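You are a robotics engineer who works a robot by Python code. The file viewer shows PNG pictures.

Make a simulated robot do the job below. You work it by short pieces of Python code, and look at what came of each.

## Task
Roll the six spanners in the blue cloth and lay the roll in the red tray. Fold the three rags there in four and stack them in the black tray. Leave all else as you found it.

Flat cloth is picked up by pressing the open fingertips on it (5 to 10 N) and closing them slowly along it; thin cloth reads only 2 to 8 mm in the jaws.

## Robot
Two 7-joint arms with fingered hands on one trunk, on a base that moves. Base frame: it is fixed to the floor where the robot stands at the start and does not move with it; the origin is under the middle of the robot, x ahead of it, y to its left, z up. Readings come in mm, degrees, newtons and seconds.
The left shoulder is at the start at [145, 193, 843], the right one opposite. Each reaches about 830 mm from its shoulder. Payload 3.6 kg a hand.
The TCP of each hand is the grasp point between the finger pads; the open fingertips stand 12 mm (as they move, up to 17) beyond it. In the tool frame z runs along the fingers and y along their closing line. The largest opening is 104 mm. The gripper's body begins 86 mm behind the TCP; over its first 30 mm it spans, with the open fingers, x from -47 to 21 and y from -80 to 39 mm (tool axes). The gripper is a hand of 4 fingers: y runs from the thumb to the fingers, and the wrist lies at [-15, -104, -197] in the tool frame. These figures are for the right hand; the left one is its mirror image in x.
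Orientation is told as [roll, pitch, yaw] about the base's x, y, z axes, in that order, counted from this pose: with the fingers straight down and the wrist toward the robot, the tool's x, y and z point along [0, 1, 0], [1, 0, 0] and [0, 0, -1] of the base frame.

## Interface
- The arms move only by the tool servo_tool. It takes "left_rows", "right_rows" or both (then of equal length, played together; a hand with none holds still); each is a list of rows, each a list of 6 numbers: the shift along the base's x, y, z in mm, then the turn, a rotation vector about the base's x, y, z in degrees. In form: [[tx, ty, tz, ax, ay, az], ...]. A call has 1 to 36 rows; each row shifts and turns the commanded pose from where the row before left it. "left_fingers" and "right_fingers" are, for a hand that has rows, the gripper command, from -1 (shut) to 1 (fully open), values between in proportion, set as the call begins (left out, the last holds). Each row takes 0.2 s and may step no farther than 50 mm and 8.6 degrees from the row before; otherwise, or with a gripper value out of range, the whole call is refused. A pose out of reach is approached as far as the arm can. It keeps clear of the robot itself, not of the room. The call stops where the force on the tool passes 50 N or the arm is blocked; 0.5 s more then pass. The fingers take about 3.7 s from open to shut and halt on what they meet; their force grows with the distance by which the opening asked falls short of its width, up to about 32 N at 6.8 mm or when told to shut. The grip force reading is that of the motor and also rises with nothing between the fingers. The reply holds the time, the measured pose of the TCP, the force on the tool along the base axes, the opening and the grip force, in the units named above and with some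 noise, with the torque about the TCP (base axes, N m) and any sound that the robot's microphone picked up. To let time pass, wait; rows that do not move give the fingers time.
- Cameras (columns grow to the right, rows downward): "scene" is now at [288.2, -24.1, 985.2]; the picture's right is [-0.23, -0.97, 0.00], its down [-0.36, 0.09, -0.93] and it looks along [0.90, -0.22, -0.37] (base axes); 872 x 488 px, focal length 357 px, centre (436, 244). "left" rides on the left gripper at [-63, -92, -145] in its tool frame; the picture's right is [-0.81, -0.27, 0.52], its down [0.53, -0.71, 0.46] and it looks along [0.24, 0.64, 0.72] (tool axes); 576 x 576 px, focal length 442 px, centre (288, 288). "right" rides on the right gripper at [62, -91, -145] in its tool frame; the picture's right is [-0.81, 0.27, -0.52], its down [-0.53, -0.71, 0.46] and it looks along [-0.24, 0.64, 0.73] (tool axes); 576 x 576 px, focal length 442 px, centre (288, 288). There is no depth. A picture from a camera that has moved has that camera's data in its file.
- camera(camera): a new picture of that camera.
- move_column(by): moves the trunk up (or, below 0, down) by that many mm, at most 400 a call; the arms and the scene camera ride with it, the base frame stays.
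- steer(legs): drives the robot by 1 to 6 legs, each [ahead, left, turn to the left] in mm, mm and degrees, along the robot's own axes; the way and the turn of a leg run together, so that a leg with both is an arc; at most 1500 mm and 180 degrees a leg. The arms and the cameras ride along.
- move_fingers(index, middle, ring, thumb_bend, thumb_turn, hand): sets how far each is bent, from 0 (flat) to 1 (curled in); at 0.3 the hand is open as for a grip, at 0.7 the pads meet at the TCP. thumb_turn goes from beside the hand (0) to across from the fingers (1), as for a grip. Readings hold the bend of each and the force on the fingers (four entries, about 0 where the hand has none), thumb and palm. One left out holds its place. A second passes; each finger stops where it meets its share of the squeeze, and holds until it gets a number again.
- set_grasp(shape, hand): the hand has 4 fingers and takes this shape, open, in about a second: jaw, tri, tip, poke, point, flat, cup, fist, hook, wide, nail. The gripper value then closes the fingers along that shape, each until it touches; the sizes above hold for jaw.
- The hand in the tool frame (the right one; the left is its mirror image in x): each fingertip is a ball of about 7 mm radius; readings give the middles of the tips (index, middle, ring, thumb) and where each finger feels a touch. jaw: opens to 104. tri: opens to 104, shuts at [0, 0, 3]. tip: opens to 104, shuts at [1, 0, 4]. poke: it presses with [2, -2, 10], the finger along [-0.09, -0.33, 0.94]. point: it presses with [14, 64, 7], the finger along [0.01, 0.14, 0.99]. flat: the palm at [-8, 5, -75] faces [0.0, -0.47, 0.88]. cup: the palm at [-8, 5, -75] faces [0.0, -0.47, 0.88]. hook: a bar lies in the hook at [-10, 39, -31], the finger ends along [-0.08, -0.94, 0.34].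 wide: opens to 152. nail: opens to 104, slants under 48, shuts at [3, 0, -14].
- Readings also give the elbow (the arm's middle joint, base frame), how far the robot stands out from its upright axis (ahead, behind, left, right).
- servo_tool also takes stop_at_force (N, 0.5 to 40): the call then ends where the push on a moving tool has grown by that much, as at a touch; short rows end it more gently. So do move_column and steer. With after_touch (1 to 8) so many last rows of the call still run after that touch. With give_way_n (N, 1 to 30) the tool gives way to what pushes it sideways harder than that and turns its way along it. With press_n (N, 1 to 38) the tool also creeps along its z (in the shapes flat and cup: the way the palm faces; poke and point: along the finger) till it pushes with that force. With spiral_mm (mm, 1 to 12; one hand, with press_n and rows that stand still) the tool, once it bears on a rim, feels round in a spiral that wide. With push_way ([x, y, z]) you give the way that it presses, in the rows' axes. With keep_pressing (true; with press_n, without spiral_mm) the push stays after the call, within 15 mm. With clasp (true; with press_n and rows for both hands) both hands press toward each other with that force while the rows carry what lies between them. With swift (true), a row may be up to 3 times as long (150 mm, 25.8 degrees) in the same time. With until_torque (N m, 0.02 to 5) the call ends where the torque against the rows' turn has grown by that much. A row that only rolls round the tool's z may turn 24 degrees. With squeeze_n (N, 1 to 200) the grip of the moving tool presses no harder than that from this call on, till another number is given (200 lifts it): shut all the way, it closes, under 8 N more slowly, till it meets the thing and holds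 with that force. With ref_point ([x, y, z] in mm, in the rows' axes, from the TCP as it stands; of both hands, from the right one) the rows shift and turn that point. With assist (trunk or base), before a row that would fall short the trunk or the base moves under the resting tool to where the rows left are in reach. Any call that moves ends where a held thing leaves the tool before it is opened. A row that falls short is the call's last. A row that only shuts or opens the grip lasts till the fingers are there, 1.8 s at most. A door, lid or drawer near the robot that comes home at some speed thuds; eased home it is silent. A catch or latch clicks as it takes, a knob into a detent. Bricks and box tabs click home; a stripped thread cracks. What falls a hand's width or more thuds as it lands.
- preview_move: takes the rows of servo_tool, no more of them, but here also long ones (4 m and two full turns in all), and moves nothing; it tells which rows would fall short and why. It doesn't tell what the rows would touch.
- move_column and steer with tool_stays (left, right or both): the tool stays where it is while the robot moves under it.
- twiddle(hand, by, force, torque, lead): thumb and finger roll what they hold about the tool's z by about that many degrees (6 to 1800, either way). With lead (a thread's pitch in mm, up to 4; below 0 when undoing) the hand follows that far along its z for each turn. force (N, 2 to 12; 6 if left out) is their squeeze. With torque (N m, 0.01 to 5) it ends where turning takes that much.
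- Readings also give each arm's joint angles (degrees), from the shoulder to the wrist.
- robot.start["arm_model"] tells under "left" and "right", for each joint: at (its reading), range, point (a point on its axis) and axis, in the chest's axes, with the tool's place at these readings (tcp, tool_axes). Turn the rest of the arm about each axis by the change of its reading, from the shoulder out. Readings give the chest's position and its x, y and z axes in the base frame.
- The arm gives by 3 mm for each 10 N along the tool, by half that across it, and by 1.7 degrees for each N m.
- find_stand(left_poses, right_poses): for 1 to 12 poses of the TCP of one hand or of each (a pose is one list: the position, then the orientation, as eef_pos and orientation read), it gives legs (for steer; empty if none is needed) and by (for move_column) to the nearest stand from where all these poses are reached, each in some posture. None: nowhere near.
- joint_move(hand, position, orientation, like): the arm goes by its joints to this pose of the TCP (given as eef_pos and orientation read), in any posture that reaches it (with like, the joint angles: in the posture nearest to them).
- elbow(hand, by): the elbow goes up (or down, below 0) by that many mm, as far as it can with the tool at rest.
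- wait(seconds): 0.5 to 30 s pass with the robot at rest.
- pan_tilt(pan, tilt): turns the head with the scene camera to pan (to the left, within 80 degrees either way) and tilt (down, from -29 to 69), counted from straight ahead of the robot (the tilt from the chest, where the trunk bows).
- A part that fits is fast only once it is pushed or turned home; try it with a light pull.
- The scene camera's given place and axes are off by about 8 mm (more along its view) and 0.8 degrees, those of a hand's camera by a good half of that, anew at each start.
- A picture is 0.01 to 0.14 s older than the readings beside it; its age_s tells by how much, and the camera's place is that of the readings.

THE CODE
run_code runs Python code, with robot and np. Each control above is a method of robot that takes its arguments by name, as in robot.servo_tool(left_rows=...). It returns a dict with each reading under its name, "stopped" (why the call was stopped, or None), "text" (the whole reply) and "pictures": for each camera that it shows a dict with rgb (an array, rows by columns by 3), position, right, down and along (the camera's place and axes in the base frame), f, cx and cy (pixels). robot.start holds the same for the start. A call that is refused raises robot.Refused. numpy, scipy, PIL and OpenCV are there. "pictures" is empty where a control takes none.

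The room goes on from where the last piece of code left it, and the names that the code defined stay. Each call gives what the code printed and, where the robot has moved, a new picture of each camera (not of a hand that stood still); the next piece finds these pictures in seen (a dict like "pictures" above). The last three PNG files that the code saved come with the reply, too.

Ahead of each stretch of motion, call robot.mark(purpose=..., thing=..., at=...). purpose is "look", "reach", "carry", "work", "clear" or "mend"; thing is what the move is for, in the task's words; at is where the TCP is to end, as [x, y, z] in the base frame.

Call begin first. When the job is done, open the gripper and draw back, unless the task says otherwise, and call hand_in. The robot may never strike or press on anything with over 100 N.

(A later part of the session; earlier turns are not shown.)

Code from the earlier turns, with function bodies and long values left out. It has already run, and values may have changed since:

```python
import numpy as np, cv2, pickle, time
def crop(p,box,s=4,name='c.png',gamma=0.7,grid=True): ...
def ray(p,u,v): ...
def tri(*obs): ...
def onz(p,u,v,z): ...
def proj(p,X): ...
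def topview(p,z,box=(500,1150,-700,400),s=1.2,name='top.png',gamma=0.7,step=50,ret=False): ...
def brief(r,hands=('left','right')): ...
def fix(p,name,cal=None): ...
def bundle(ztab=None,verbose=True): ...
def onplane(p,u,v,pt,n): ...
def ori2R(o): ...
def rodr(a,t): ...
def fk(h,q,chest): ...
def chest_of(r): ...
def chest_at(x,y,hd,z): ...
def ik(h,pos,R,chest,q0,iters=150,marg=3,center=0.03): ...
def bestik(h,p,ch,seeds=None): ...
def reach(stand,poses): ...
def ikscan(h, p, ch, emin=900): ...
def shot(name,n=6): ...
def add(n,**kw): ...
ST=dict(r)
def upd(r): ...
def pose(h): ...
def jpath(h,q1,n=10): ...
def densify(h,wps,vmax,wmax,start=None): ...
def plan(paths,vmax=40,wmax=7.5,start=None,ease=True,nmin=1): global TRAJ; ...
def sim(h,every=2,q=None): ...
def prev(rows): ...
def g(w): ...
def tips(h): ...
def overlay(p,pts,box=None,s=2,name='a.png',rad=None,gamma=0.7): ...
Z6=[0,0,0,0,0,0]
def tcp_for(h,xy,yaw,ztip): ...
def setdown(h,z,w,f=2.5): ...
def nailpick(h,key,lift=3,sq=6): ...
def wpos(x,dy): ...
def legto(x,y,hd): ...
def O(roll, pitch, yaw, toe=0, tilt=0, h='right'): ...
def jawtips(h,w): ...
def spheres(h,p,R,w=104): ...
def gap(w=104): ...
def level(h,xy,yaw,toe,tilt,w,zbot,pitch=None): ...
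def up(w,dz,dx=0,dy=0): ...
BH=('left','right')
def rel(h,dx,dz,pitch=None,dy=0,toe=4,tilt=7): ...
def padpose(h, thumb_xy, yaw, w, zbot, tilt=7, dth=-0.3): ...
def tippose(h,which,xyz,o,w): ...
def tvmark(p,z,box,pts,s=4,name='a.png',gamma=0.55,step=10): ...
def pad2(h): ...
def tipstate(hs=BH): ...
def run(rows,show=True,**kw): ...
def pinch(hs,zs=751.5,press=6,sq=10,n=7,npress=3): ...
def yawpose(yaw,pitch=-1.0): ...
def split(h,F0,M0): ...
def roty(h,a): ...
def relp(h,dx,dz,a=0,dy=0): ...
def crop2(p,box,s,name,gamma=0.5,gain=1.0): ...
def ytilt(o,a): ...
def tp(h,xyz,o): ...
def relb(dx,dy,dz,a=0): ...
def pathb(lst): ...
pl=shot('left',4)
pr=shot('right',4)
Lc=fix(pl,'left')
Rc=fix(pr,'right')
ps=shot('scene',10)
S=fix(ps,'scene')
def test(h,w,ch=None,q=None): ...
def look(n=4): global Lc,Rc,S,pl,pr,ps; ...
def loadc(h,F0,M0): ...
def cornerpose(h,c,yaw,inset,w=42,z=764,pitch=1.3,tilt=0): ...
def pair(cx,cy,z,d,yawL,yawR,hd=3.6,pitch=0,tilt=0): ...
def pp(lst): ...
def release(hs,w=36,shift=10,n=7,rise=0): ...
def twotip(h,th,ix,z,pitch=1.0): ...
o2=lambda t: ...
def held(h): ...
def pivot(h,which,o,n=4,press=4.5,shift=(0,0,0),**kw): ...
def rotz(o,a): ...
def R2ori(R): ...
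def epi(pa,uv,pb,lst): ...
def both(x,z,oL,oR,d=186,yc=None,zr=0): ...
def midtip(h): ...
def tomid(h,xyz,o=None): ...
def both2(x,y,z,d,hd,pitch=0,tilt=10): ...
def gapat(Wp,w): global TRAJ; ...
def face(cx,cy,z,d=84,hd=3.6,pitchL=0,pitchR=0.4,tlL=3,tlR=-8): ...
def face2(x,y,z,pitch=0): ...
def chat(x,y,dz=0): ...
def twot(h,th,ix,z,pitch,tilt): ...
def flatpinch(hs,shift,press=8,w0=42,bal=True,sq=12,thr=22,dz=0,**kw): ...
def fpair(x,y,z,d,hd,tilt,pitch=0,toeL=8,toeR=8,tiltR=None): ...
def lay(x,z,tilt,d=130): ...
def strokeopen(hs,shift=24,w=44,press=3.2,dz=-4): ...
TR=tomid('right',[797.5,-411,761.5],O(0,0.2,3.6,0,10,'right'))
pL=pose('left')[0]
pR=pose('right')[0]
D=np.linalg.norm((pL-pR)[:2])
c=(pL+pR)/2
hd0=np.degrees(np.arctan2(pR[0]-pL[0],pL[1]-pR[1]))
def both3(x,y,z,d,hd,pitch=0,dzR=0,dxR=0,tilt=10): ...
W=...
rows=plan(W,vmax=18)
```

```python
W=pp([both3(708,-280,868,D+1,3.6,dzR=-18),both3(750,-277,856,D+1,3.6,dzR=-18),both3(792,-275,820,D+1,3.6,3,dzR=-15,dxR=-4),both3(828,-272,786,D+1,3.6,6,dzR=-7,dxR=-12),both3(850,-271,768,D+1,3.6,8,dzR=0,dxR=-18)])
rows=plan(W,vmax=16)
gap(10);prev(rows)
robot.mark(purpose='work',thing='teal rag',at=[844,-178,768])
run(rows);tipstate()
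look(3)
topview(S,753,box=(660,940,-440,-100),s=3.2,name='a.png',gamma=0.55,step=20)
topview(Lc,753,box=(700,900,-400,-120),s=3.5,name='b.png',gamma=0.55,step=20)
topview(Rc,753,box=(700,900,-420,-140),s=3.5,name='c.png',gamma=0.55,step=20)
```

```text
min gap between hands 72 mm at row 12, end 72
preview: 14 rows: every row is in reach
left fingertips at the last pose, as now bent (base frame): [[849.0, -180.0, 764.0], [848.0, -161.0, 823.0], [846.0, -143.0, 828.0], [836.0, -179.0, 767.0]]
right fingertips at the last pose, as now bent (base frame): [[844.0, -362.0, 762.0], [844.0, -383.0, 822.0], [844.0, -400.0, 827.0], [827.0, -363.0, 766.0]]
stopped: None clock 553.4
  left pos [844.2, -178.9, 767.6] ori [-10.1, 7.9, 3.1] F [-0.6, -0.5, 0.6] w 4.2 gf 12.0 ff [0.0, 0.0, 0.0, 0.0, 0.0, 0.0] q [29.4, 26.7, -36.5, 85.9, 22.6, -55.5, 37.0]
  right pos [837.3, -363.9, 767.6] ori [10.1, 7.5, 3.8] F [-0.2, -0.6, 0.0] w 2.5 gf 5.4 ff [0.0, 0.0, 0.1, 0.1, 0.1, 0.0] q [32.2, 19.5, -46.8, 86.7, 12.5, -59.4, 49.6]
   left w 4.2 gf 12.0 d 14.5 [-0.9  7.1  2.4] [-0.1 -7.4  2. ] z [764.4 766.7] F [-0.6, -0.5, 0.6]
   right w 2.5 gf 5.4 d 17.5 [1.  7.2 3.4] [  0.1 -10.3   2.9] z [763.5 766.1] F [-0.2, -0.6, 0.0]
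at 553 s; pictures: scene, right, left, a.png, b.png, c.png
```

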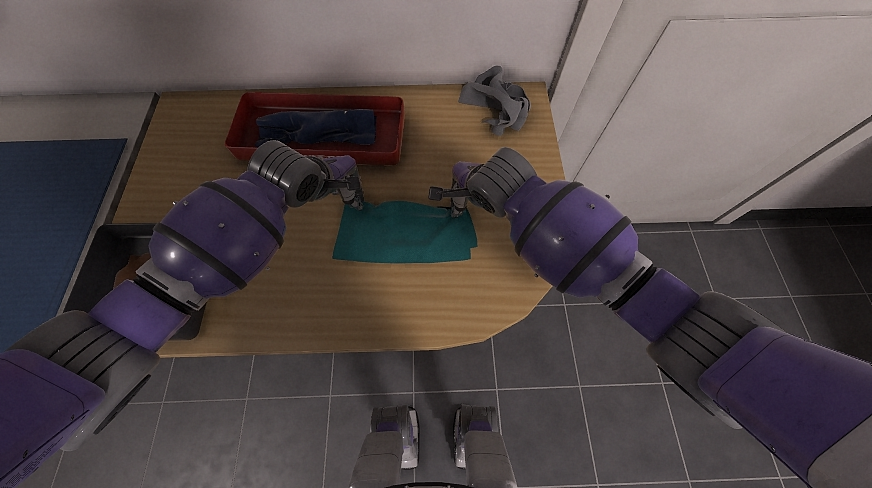

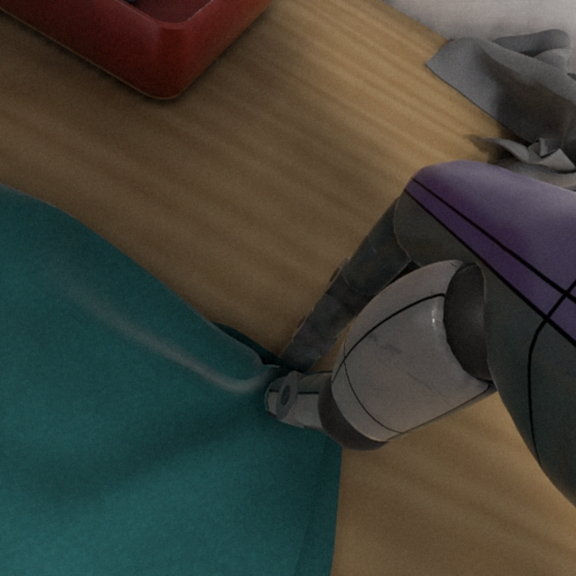

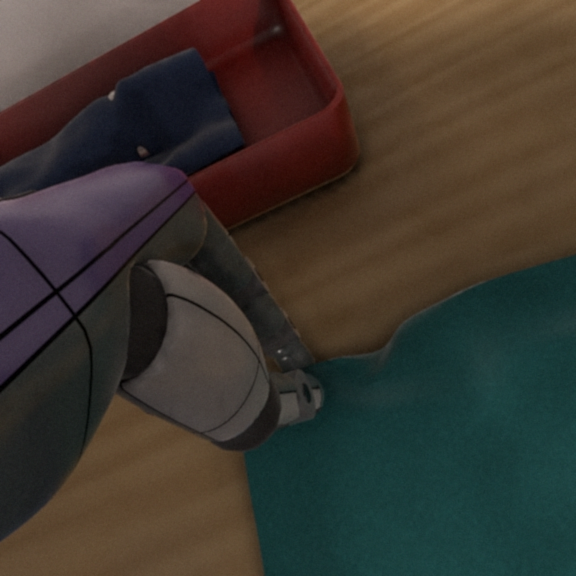

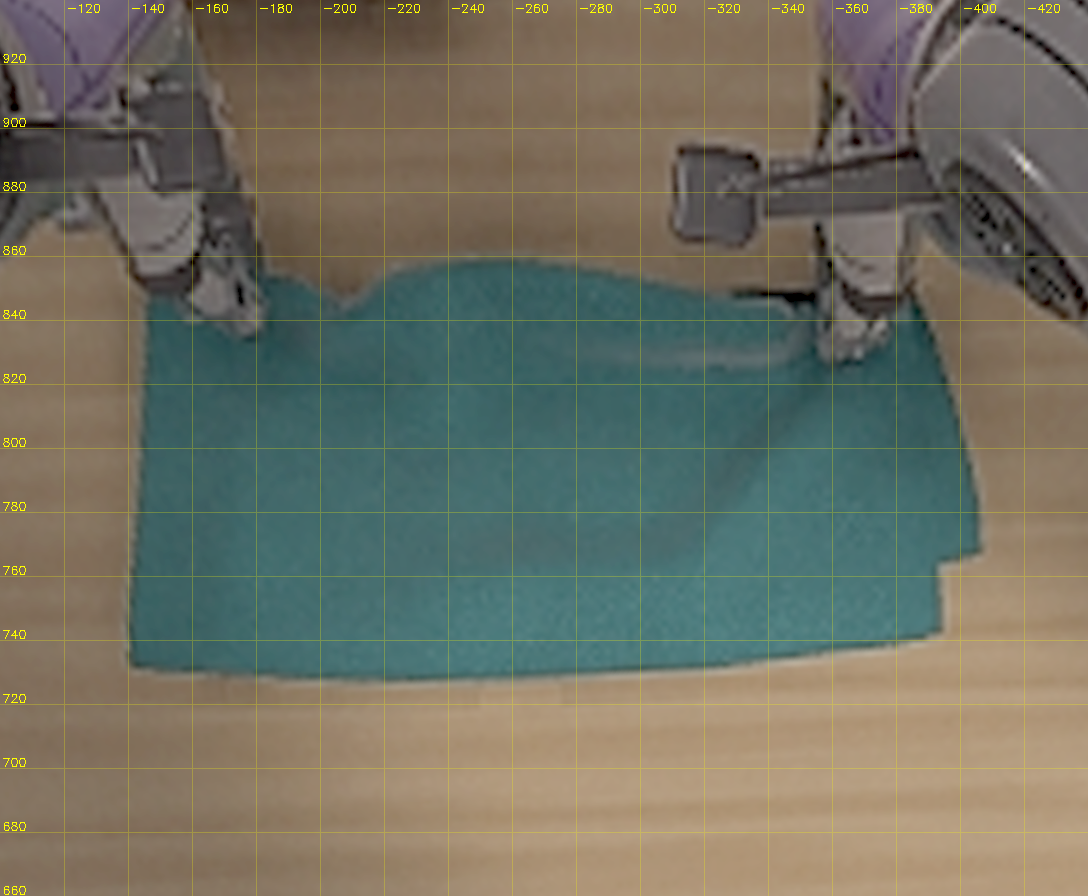

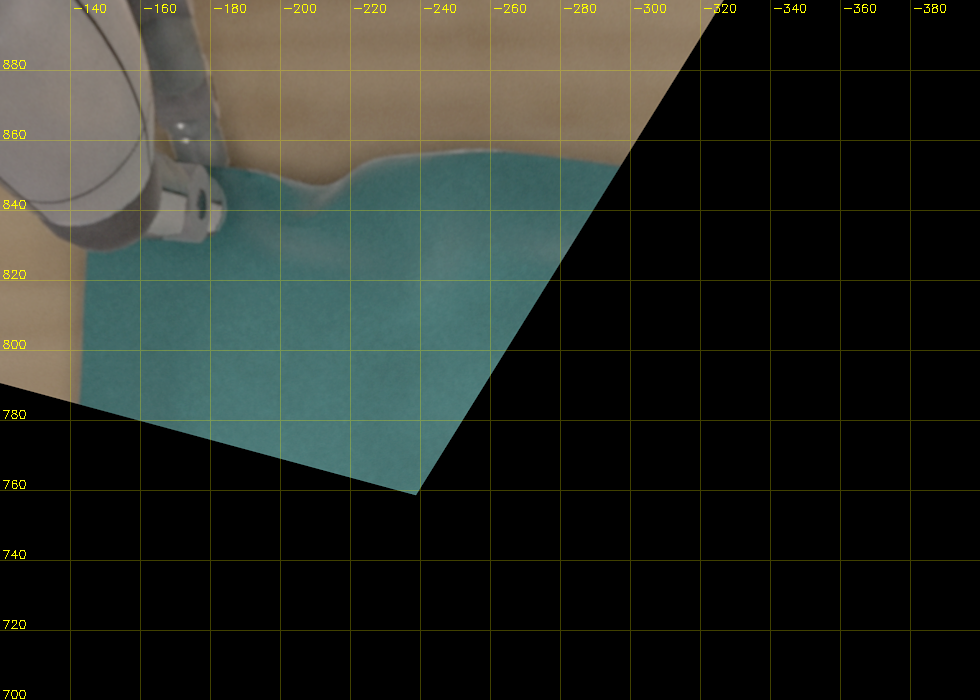

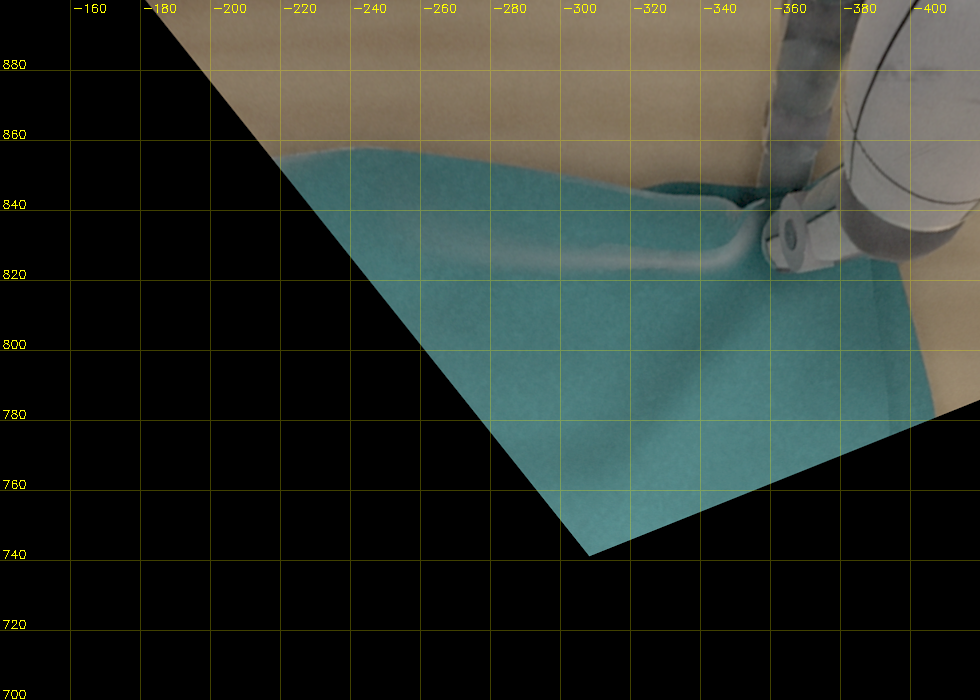

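```python
pL=pose('left')[0];pR=pose('right')[0];oL=list(ST['left_orientation']);oR=list(ST['right_orientation'])
r0={h+'_rows':[[4.5,0.2,0.6,0,0,0]]*4 for h in BH}
st={'left':(pL+[18,0.8,2.4],ori2R(oL)),'right':(pR+[18,0.8,2.4],ori2R(oR))}
WL=[list(pL+[21,1,26])+oL,[835,-195,818]+O(0,0,0,0,14,'left'),[790,-225,818]+O(0,-6,-4,0,17,'left')]
WR=[list(pR+[21,1,30])+oR,[835,-385,820]+O(0,0,4,0,14),[808,-400,815]+O(0,-6,4,0,17)]
r1=plan({'left':WL,'right':WR},vmax=22,wmax=7.3,start=st)
gap(44)
rows={k:r0[k]+r1[k] for k in r0};prev(rows)
robot.mark(purpose='clear',thing='teal rag',at=[808,-400,815])
run(rows,left_fingers=g(42),right_fingers=g(42));tipstate()
look(5)
topview(S,753,box=(660,940,-440,-100),s=3.2,name='a.png',gamma=0.55,step=20)
topview(Lc,753,box=(700,900,-420,-120),s=3.5,name='b.png',gamma=0.5,step=20)
topview(Rc,753,box=(700,900,-440,-240),s=5,name='c.png',gamma=0.5,step=20)
```

```text
min gap between hands 73 mm at row 0, end 116
preview: 11 rows: every row is in reach
left fingertips at the last pose, as now bent (base frame): [[796.0, -227.0, 816.0], [784.0, -200.0, 871.0], [783.0, -181.0, 873.0], [782.0, -225.0, 815.0]]
right fingertips at the last pose, as now bent (base frame): [[815.0, -398.0, 812.0], [803.0, -426.0, 867.0], [802.0, -444.0, 869.0], [799.0, -400.0, 811.0]]
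stopped: None clock 556.1
  left pos [789.7, -224.4, 817.8] ori [-16.7, -5.8, -3.9] F [-0.5, -0.2, -0.1] w 42.0 gf 0.1 ff [0.0, 0.0, 0.1, 0.1, 0.0, 0.0] q [14.3, 33.1, -34.5, 107.8, 15.2, -45.0, 41.4]
  right pos [808.4, -399.8, 814.8] ori [17.1, -5.7, 3.7] F [-0.1, -0.9, -0.4] w 42.8 gf 0.1 ff [0.0, 0.1, 0.1, 0.0, 0.0, 0.0] q [18.0, 31.7, -40.8, 106.7, 4.8, -48.1, 56.3]
   left w 42.0 gf 0.1 d 57.4 [-0.4 28.   4.6] [ -0.1 -29.4   2.7] z [816.4 812.3] F [-0.5, -0.2, -0.1]
   right w 42.8 gf 0.1 d 56.3 [ 0.6 27.7  4.5] [  0.3 -28.6   2.4] z [813.4 809.8] F [-0.1, -0.9, -0.4]
at 556 s; pictures: scene, right, left, a.png, b.png, c.png
```

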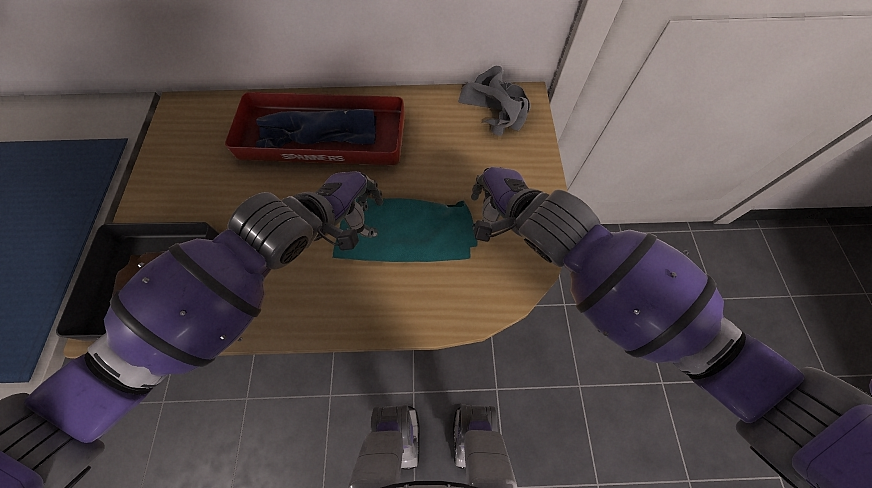

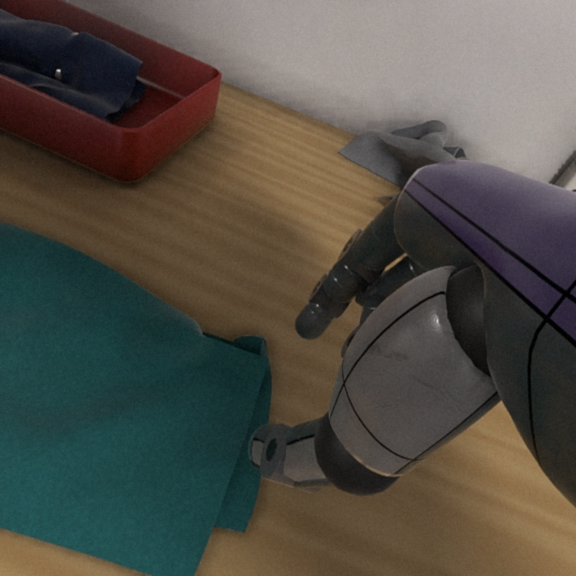

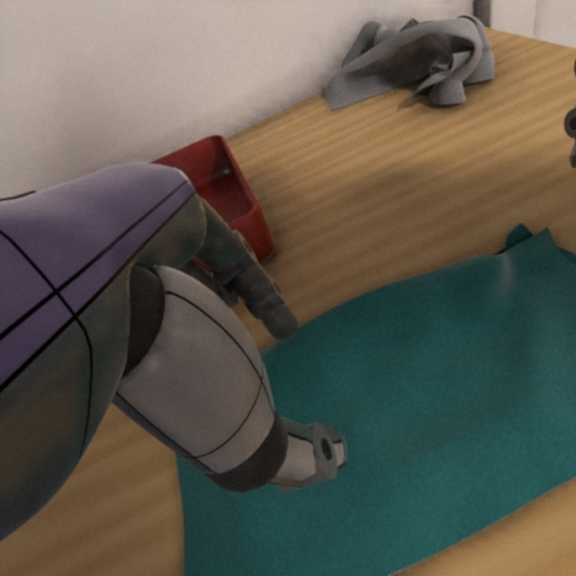

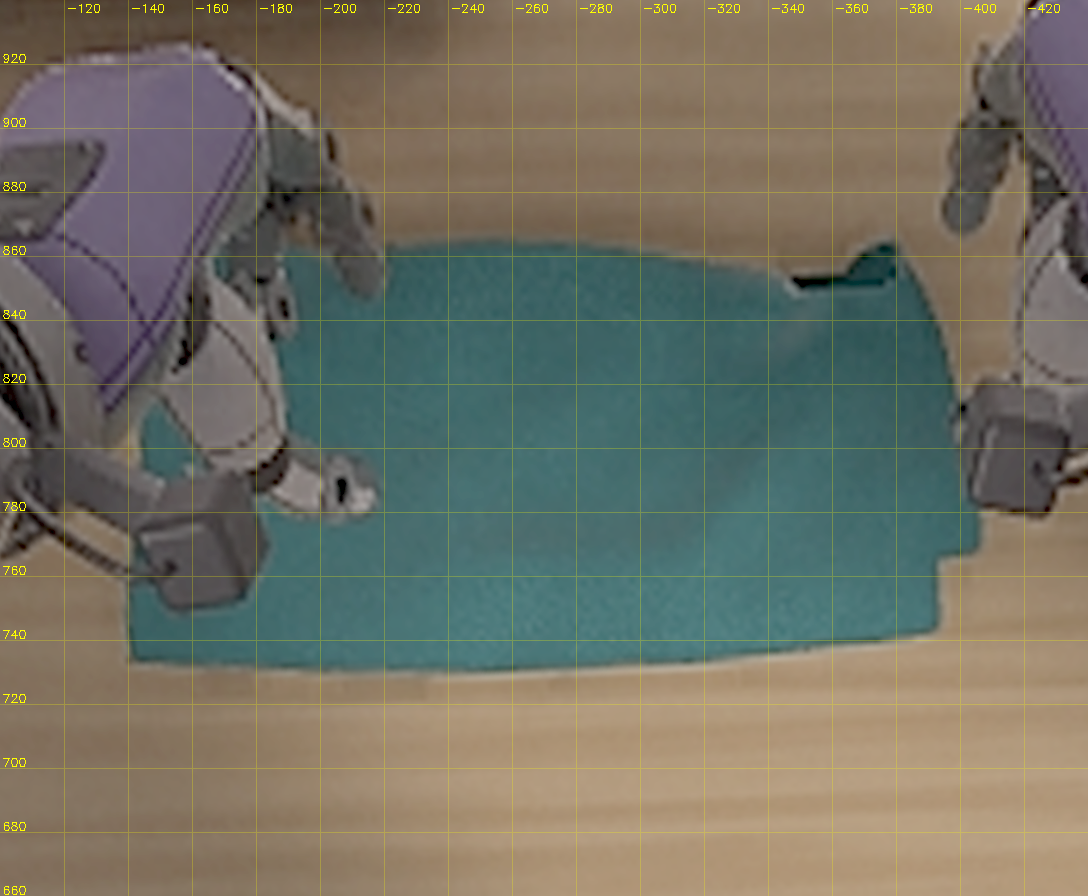

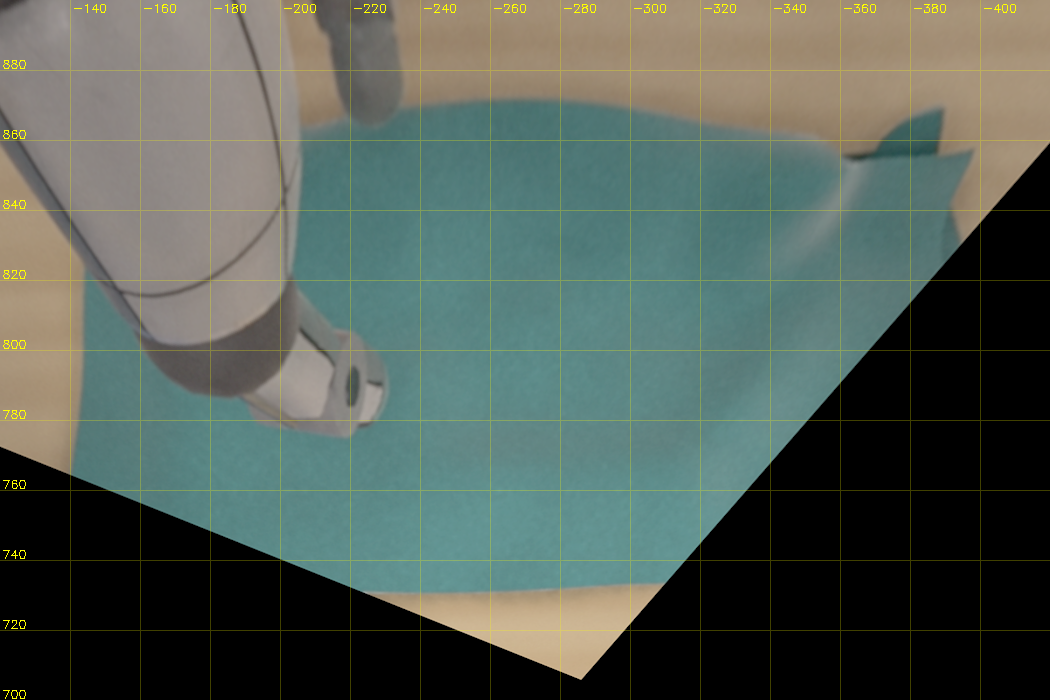

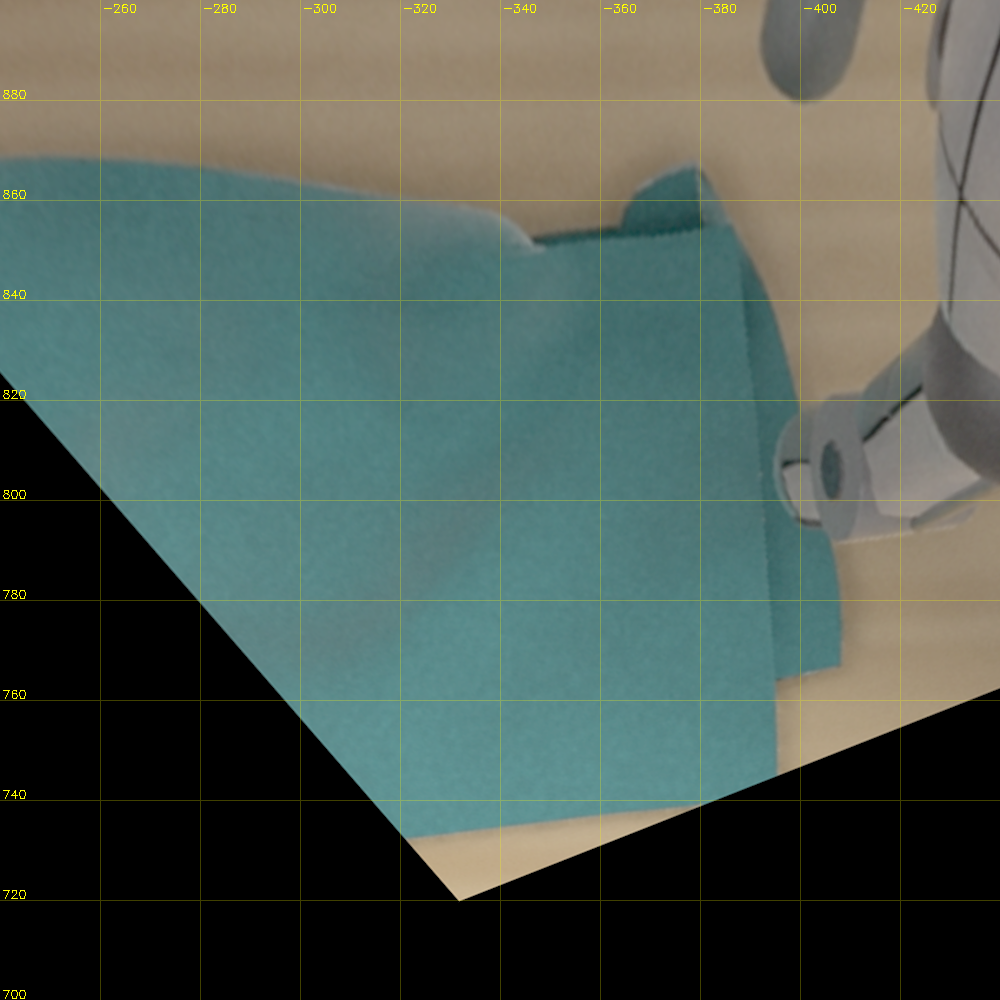

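```python
TL=tippose('left','thumb',[740.5,-326,763],O(0,-14,-8,0,24,'left'),42)
TR=tippose('right','thumb',[775,-402,762],O(0,-14,2,0,20),42)
rows=plan({'left':[up(TL,38,4,22),up(TL,12),TL],'right':[up(TR,32),up(TR,12),TR]},vmax=20);gap(44);prev(rows)
print(TL,TR)
```

```text
min gap between hands 50 mm at row 7, end 50
preview: 8 rows: every row is in reach
left fingertips at the last pose, as now bent (base frame): [[795.0, -334.0, 776.0], [759.0, -300.0, 810.0], [757.0, -282.0, 810.0], [740.0, -326.0, 763.0]]
right fingertips at the last pose, as now bent (base frame): [[830.0, -400.0, 774.0], [790.0, -428.0, 811.0], [786.0, -446.0, 812.0], [774.0, -402.0, 761.0]]
[np.float64(767.3975598543016), np.float64(-328.5480038825863), np.float64(772.554001784519), np.float64(-24.0), np.float64(-13.999999999999995), np.float64(-8.000000000000002)] [np.float64(801.9908102638042), np.float64(-402.0841459956445), np.float64(771.6301132264755), np.float64(19.999999999999996), np.float64(-13.999999999999995), np.float64(1.999999999999998)]
at 556 s; pictures: scene
```

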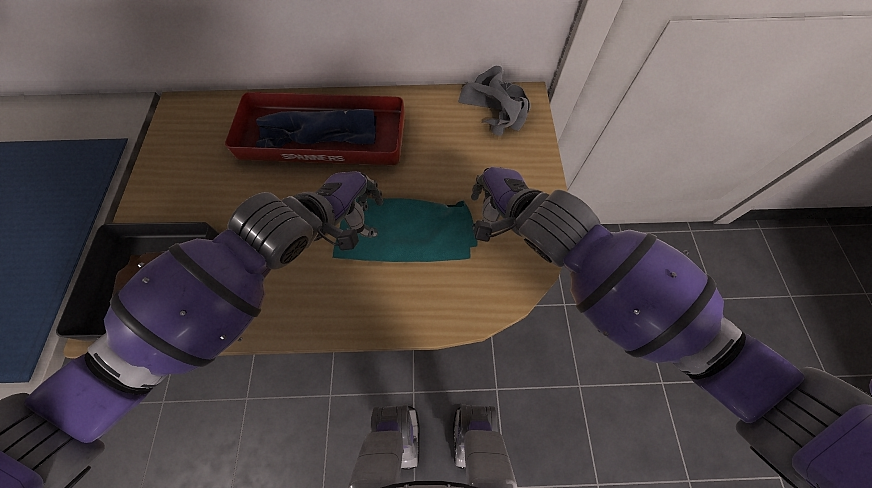

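```python
robot.mark(purpose='work',thing='teal rag corner',at=[round(TR[0]-24),round(TR[1]),round(TR[2]-3)])
run(rows,show=False);print(tips('left')[[0,3]].round(1),tips('right')[[0,3]].round(1))
look(4)
tvmark(Rc,752.5,(715,835,-430,-310),[tips('right')[3],tips('left')[3]],s=8,name='a.png',step=10,gamma=0.45);
```

```text
[[ 794.6 -335.   774.7]
 [ 739.3 -326.   762.3]] [[ 829.4 -399.2  774.1]
 [ 774.3 -402.4  762.6]]
at 558 s; pictures: scene, right, left, a.png
```

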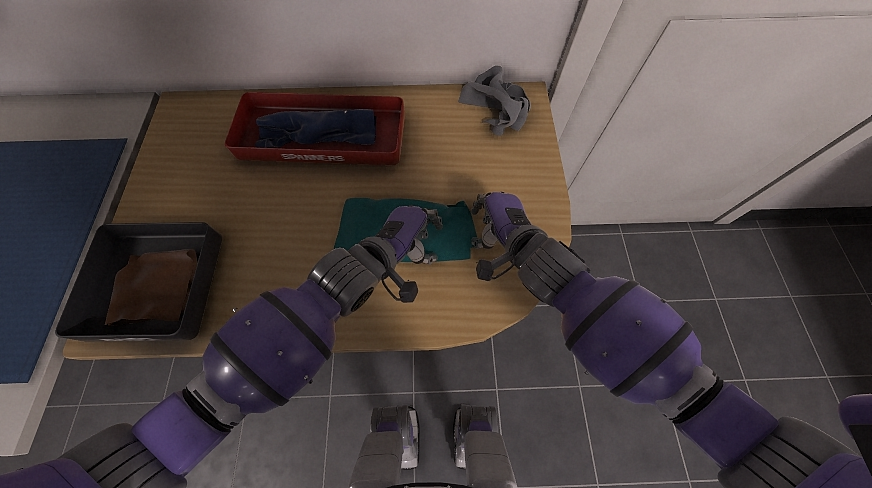

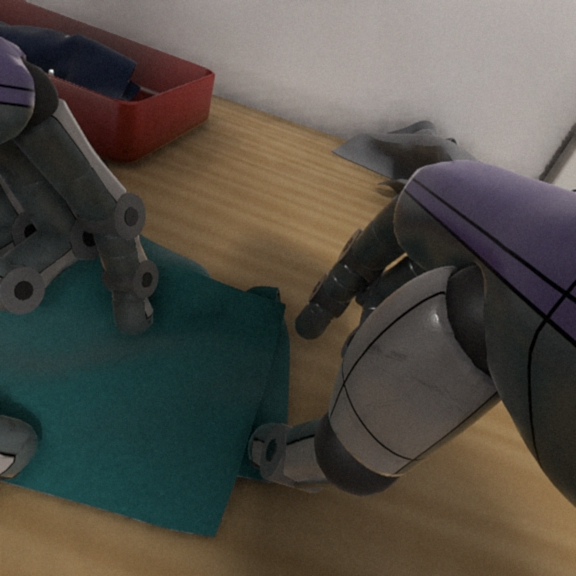

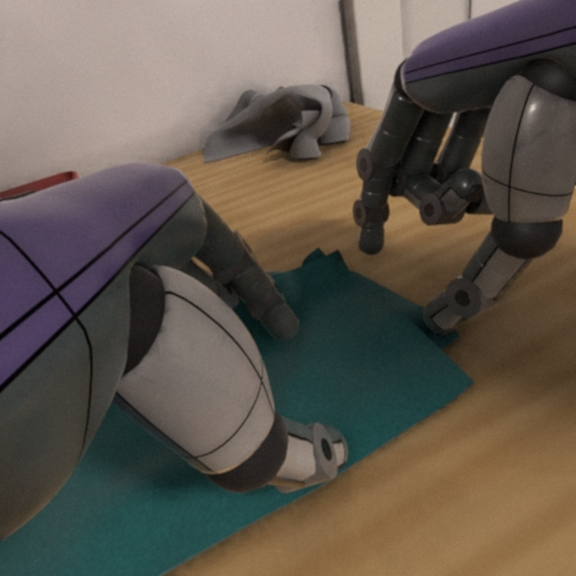

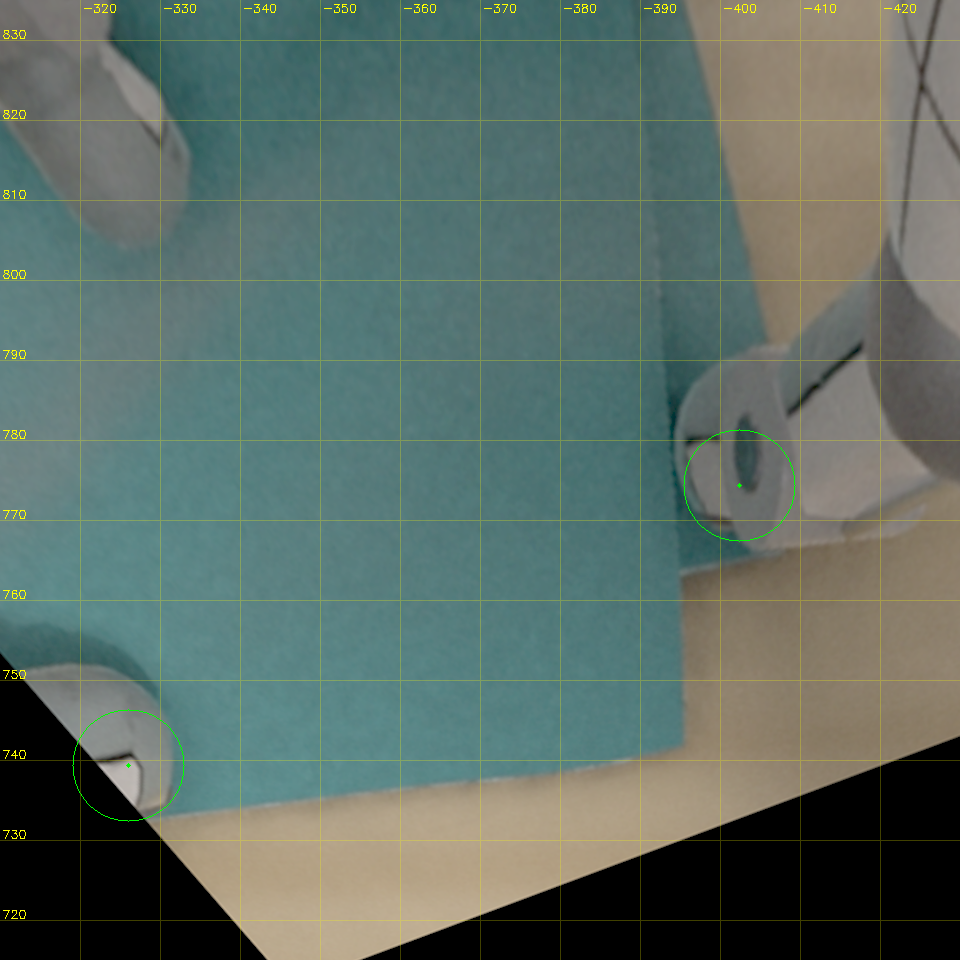

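```python
run({h+'_rows':[Z6]*2 for h in BH},press_n=3.2,push_way=[0,0,-1],show=False);tipstate()
run({'left_rows':[Z6]*4,'right_rows':[[-6.6,-0.1,0,0,0,0]]*4},press_n=3.2,push_way=[0,0,-1],show=False);tipstate()
look(4)
tvmark(Rc,752.5,(705,885,-430,-290),[tips('right')[3],tips('left')[3]],s=6,name='a.png',step=10,gamma=0.45);
topview(S,753,box=(660,940,-440,-100),s=3.2,name='b.png',gamma=0.55,step=20)
```

```text
left w 42.0 gf 0.1 d 57.4 [-0.4 28.   4.6] [ -0.1 -29.4   2.7] z [773.5 761.1] F [0.2, -0.2, 0.9]
   right w 43.0 gf 0.2 d 56.3 [ 0.6 27.7  4.5] [  0.3 -28.6   2.4] z [771.6 760.2] F [-0.4, -1.3, 2.2]
   left w 43.3 gf 0.1 d 56.4 [-0.4 28.   4.6] [  0.7 -28.3   2.3] z [772.2 760.1] F [0.2, -0.6, 2.0]
   right w 41.4 gf 0.1 d 54.6 [ 0.6 27.7  4.5] [ -0.2 -26.9   3.5] z [771.5 759.3] F [1.4, -1.1, 3.9]
at 560 s; pictures: scene, right, left, a.png, b.png
```

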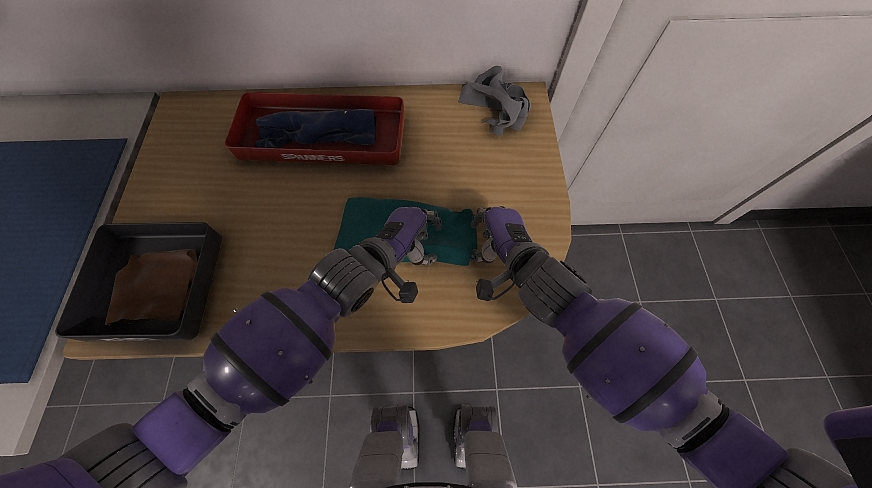

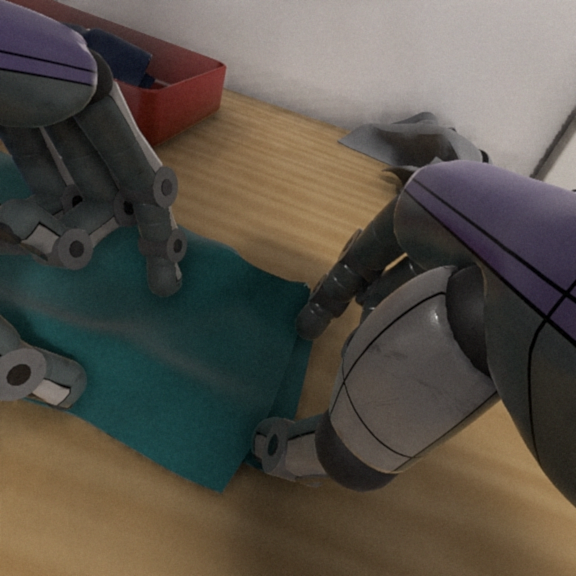

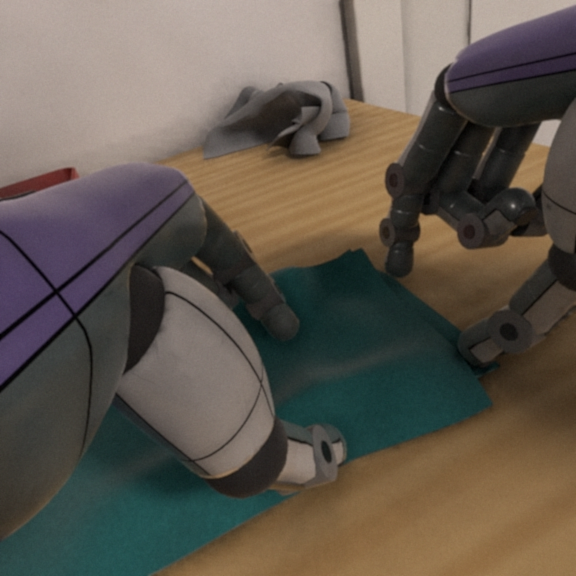

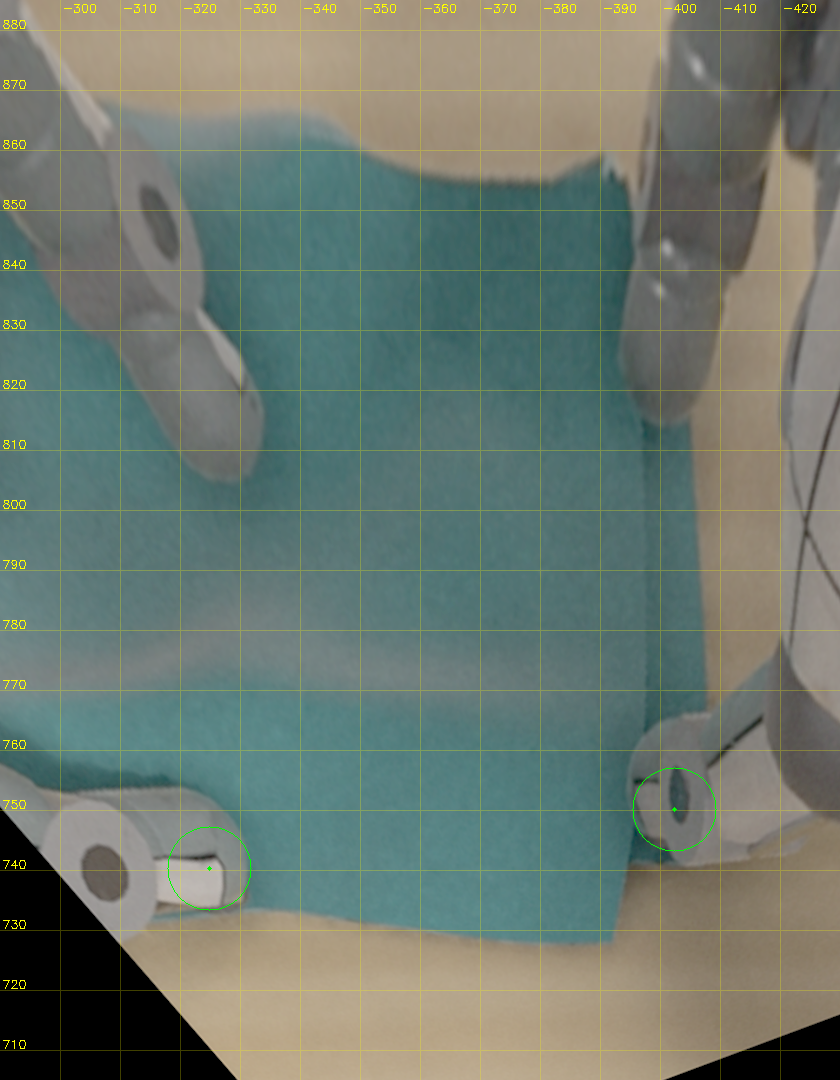

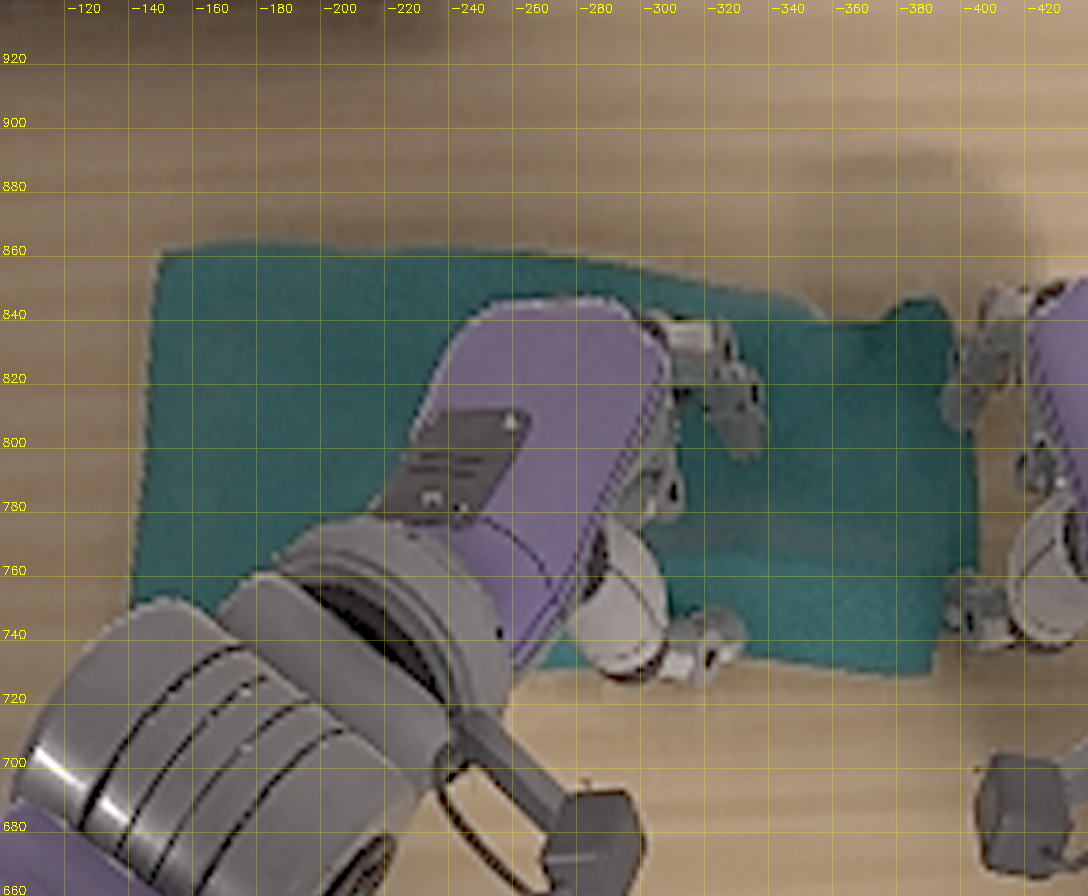

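```python
pL=pose('left')[0];pR=pose('right')[0];oL=list(ST['left_orientation']);oR=list(ST['right_orientation'])
F=face(799,-270,802,d=79,hd=0.5,tlL=0,tlR=-10)
WL=[list(pL+[0,2,20])+oL,[795,-290,815]+O(0,-10,-30,0,18,'left'),[830,-262,820]+O(0,-4,-64,0,7,'left'),F['left']]
WR=[list(pR+[0,0,20])+oR,[768,-395,815]+O(0,-10,32,0,12),[756,-335,820]+O(0,-4,68,0,-3),F['right']]
rows=plan({'left':WL,'right':WR},vmax=24,wmax=7.3)
gap(44);prev(rows)
```

```text
min gap between hands 29 mm at row 12, end 30
preview: 14 rows: every row is in reach
left fingertips at the last pose, as now bent (base frame): [[839.0, -298.0, 797.0], [848.0, -267.0, 848.0], [864.0, -263.0, 856.0], [838.0, -241.0, 799.0]]
right fingertips at the last pose, as now bent (base frame): [[759.0, -243.0, 796.0], [759.0, -274.0, 849.0], [774.0, -277.0, 860.0], [760.0, -298.0, 797.0]]
at 560 s; pictures: scene
```

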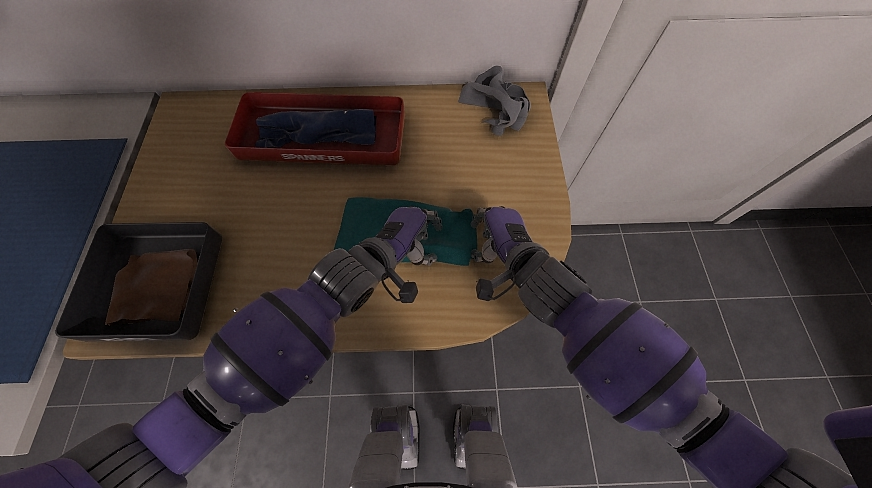

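```python
robot.mark(purpose='reach',thing='teal rag middle line',at=[round(v) for v in F['left'][:3]])
run(rows);tipstate()
look(5)
topview(S,753,box=(660,940,-440,-100),s=3.2,name='a.png',gamma=0.55,step=20)
topview(Lc,757,box=(700,900,-420,-120),s=3.5,name='b.png',gamma=0.5,step=20)
topview(Rc,753,box=(700,900,-420,-120),s=3.5,name='c.png',gamma=0.5,step=20)
```

```text
stopped: None clock 563.7
  left pos [839.2, -270.0, 801.7] ori [0.1, 0.1, -89.5] F [0.3, -0.2, 0.2] w 42.0 gf 0.1 ff [0.0, 0.0, 0.0, 0.0, 0.0, 0.0] q [63.8, 26.9, -79.2, 66.4, 97.6, -50.9, -70.1]
  right pos [759.5, -270.4, 800.9] ori [-10.5, 0.1, 90.8] F [0.2, -0.3, -0.4] w 42.8 gf 0.1 ff [0.0, 0.1, 0.0, 0.0, 0.1, 0.0] q [65.8, 25.8, -97.4, 92.6, 52.0, -32.2, -14.5]
   left w 42.0 gf 0.1 d 56.7 [-0.4 28.   4.6] [  1.  -28.7   3.4] z [797.1 798.4] F [0.3, -0.2, 0.2]
   right w 42.8 gf 0.1 d 56.5 [ 0.6 27.7  4.5] [  0.2 -28.8   3.1] z [796.3 797.9] F [0.2, -0.3, -0.4]
at 564 s; pictures: scene, right, left, a.png, b.png, c.png
```

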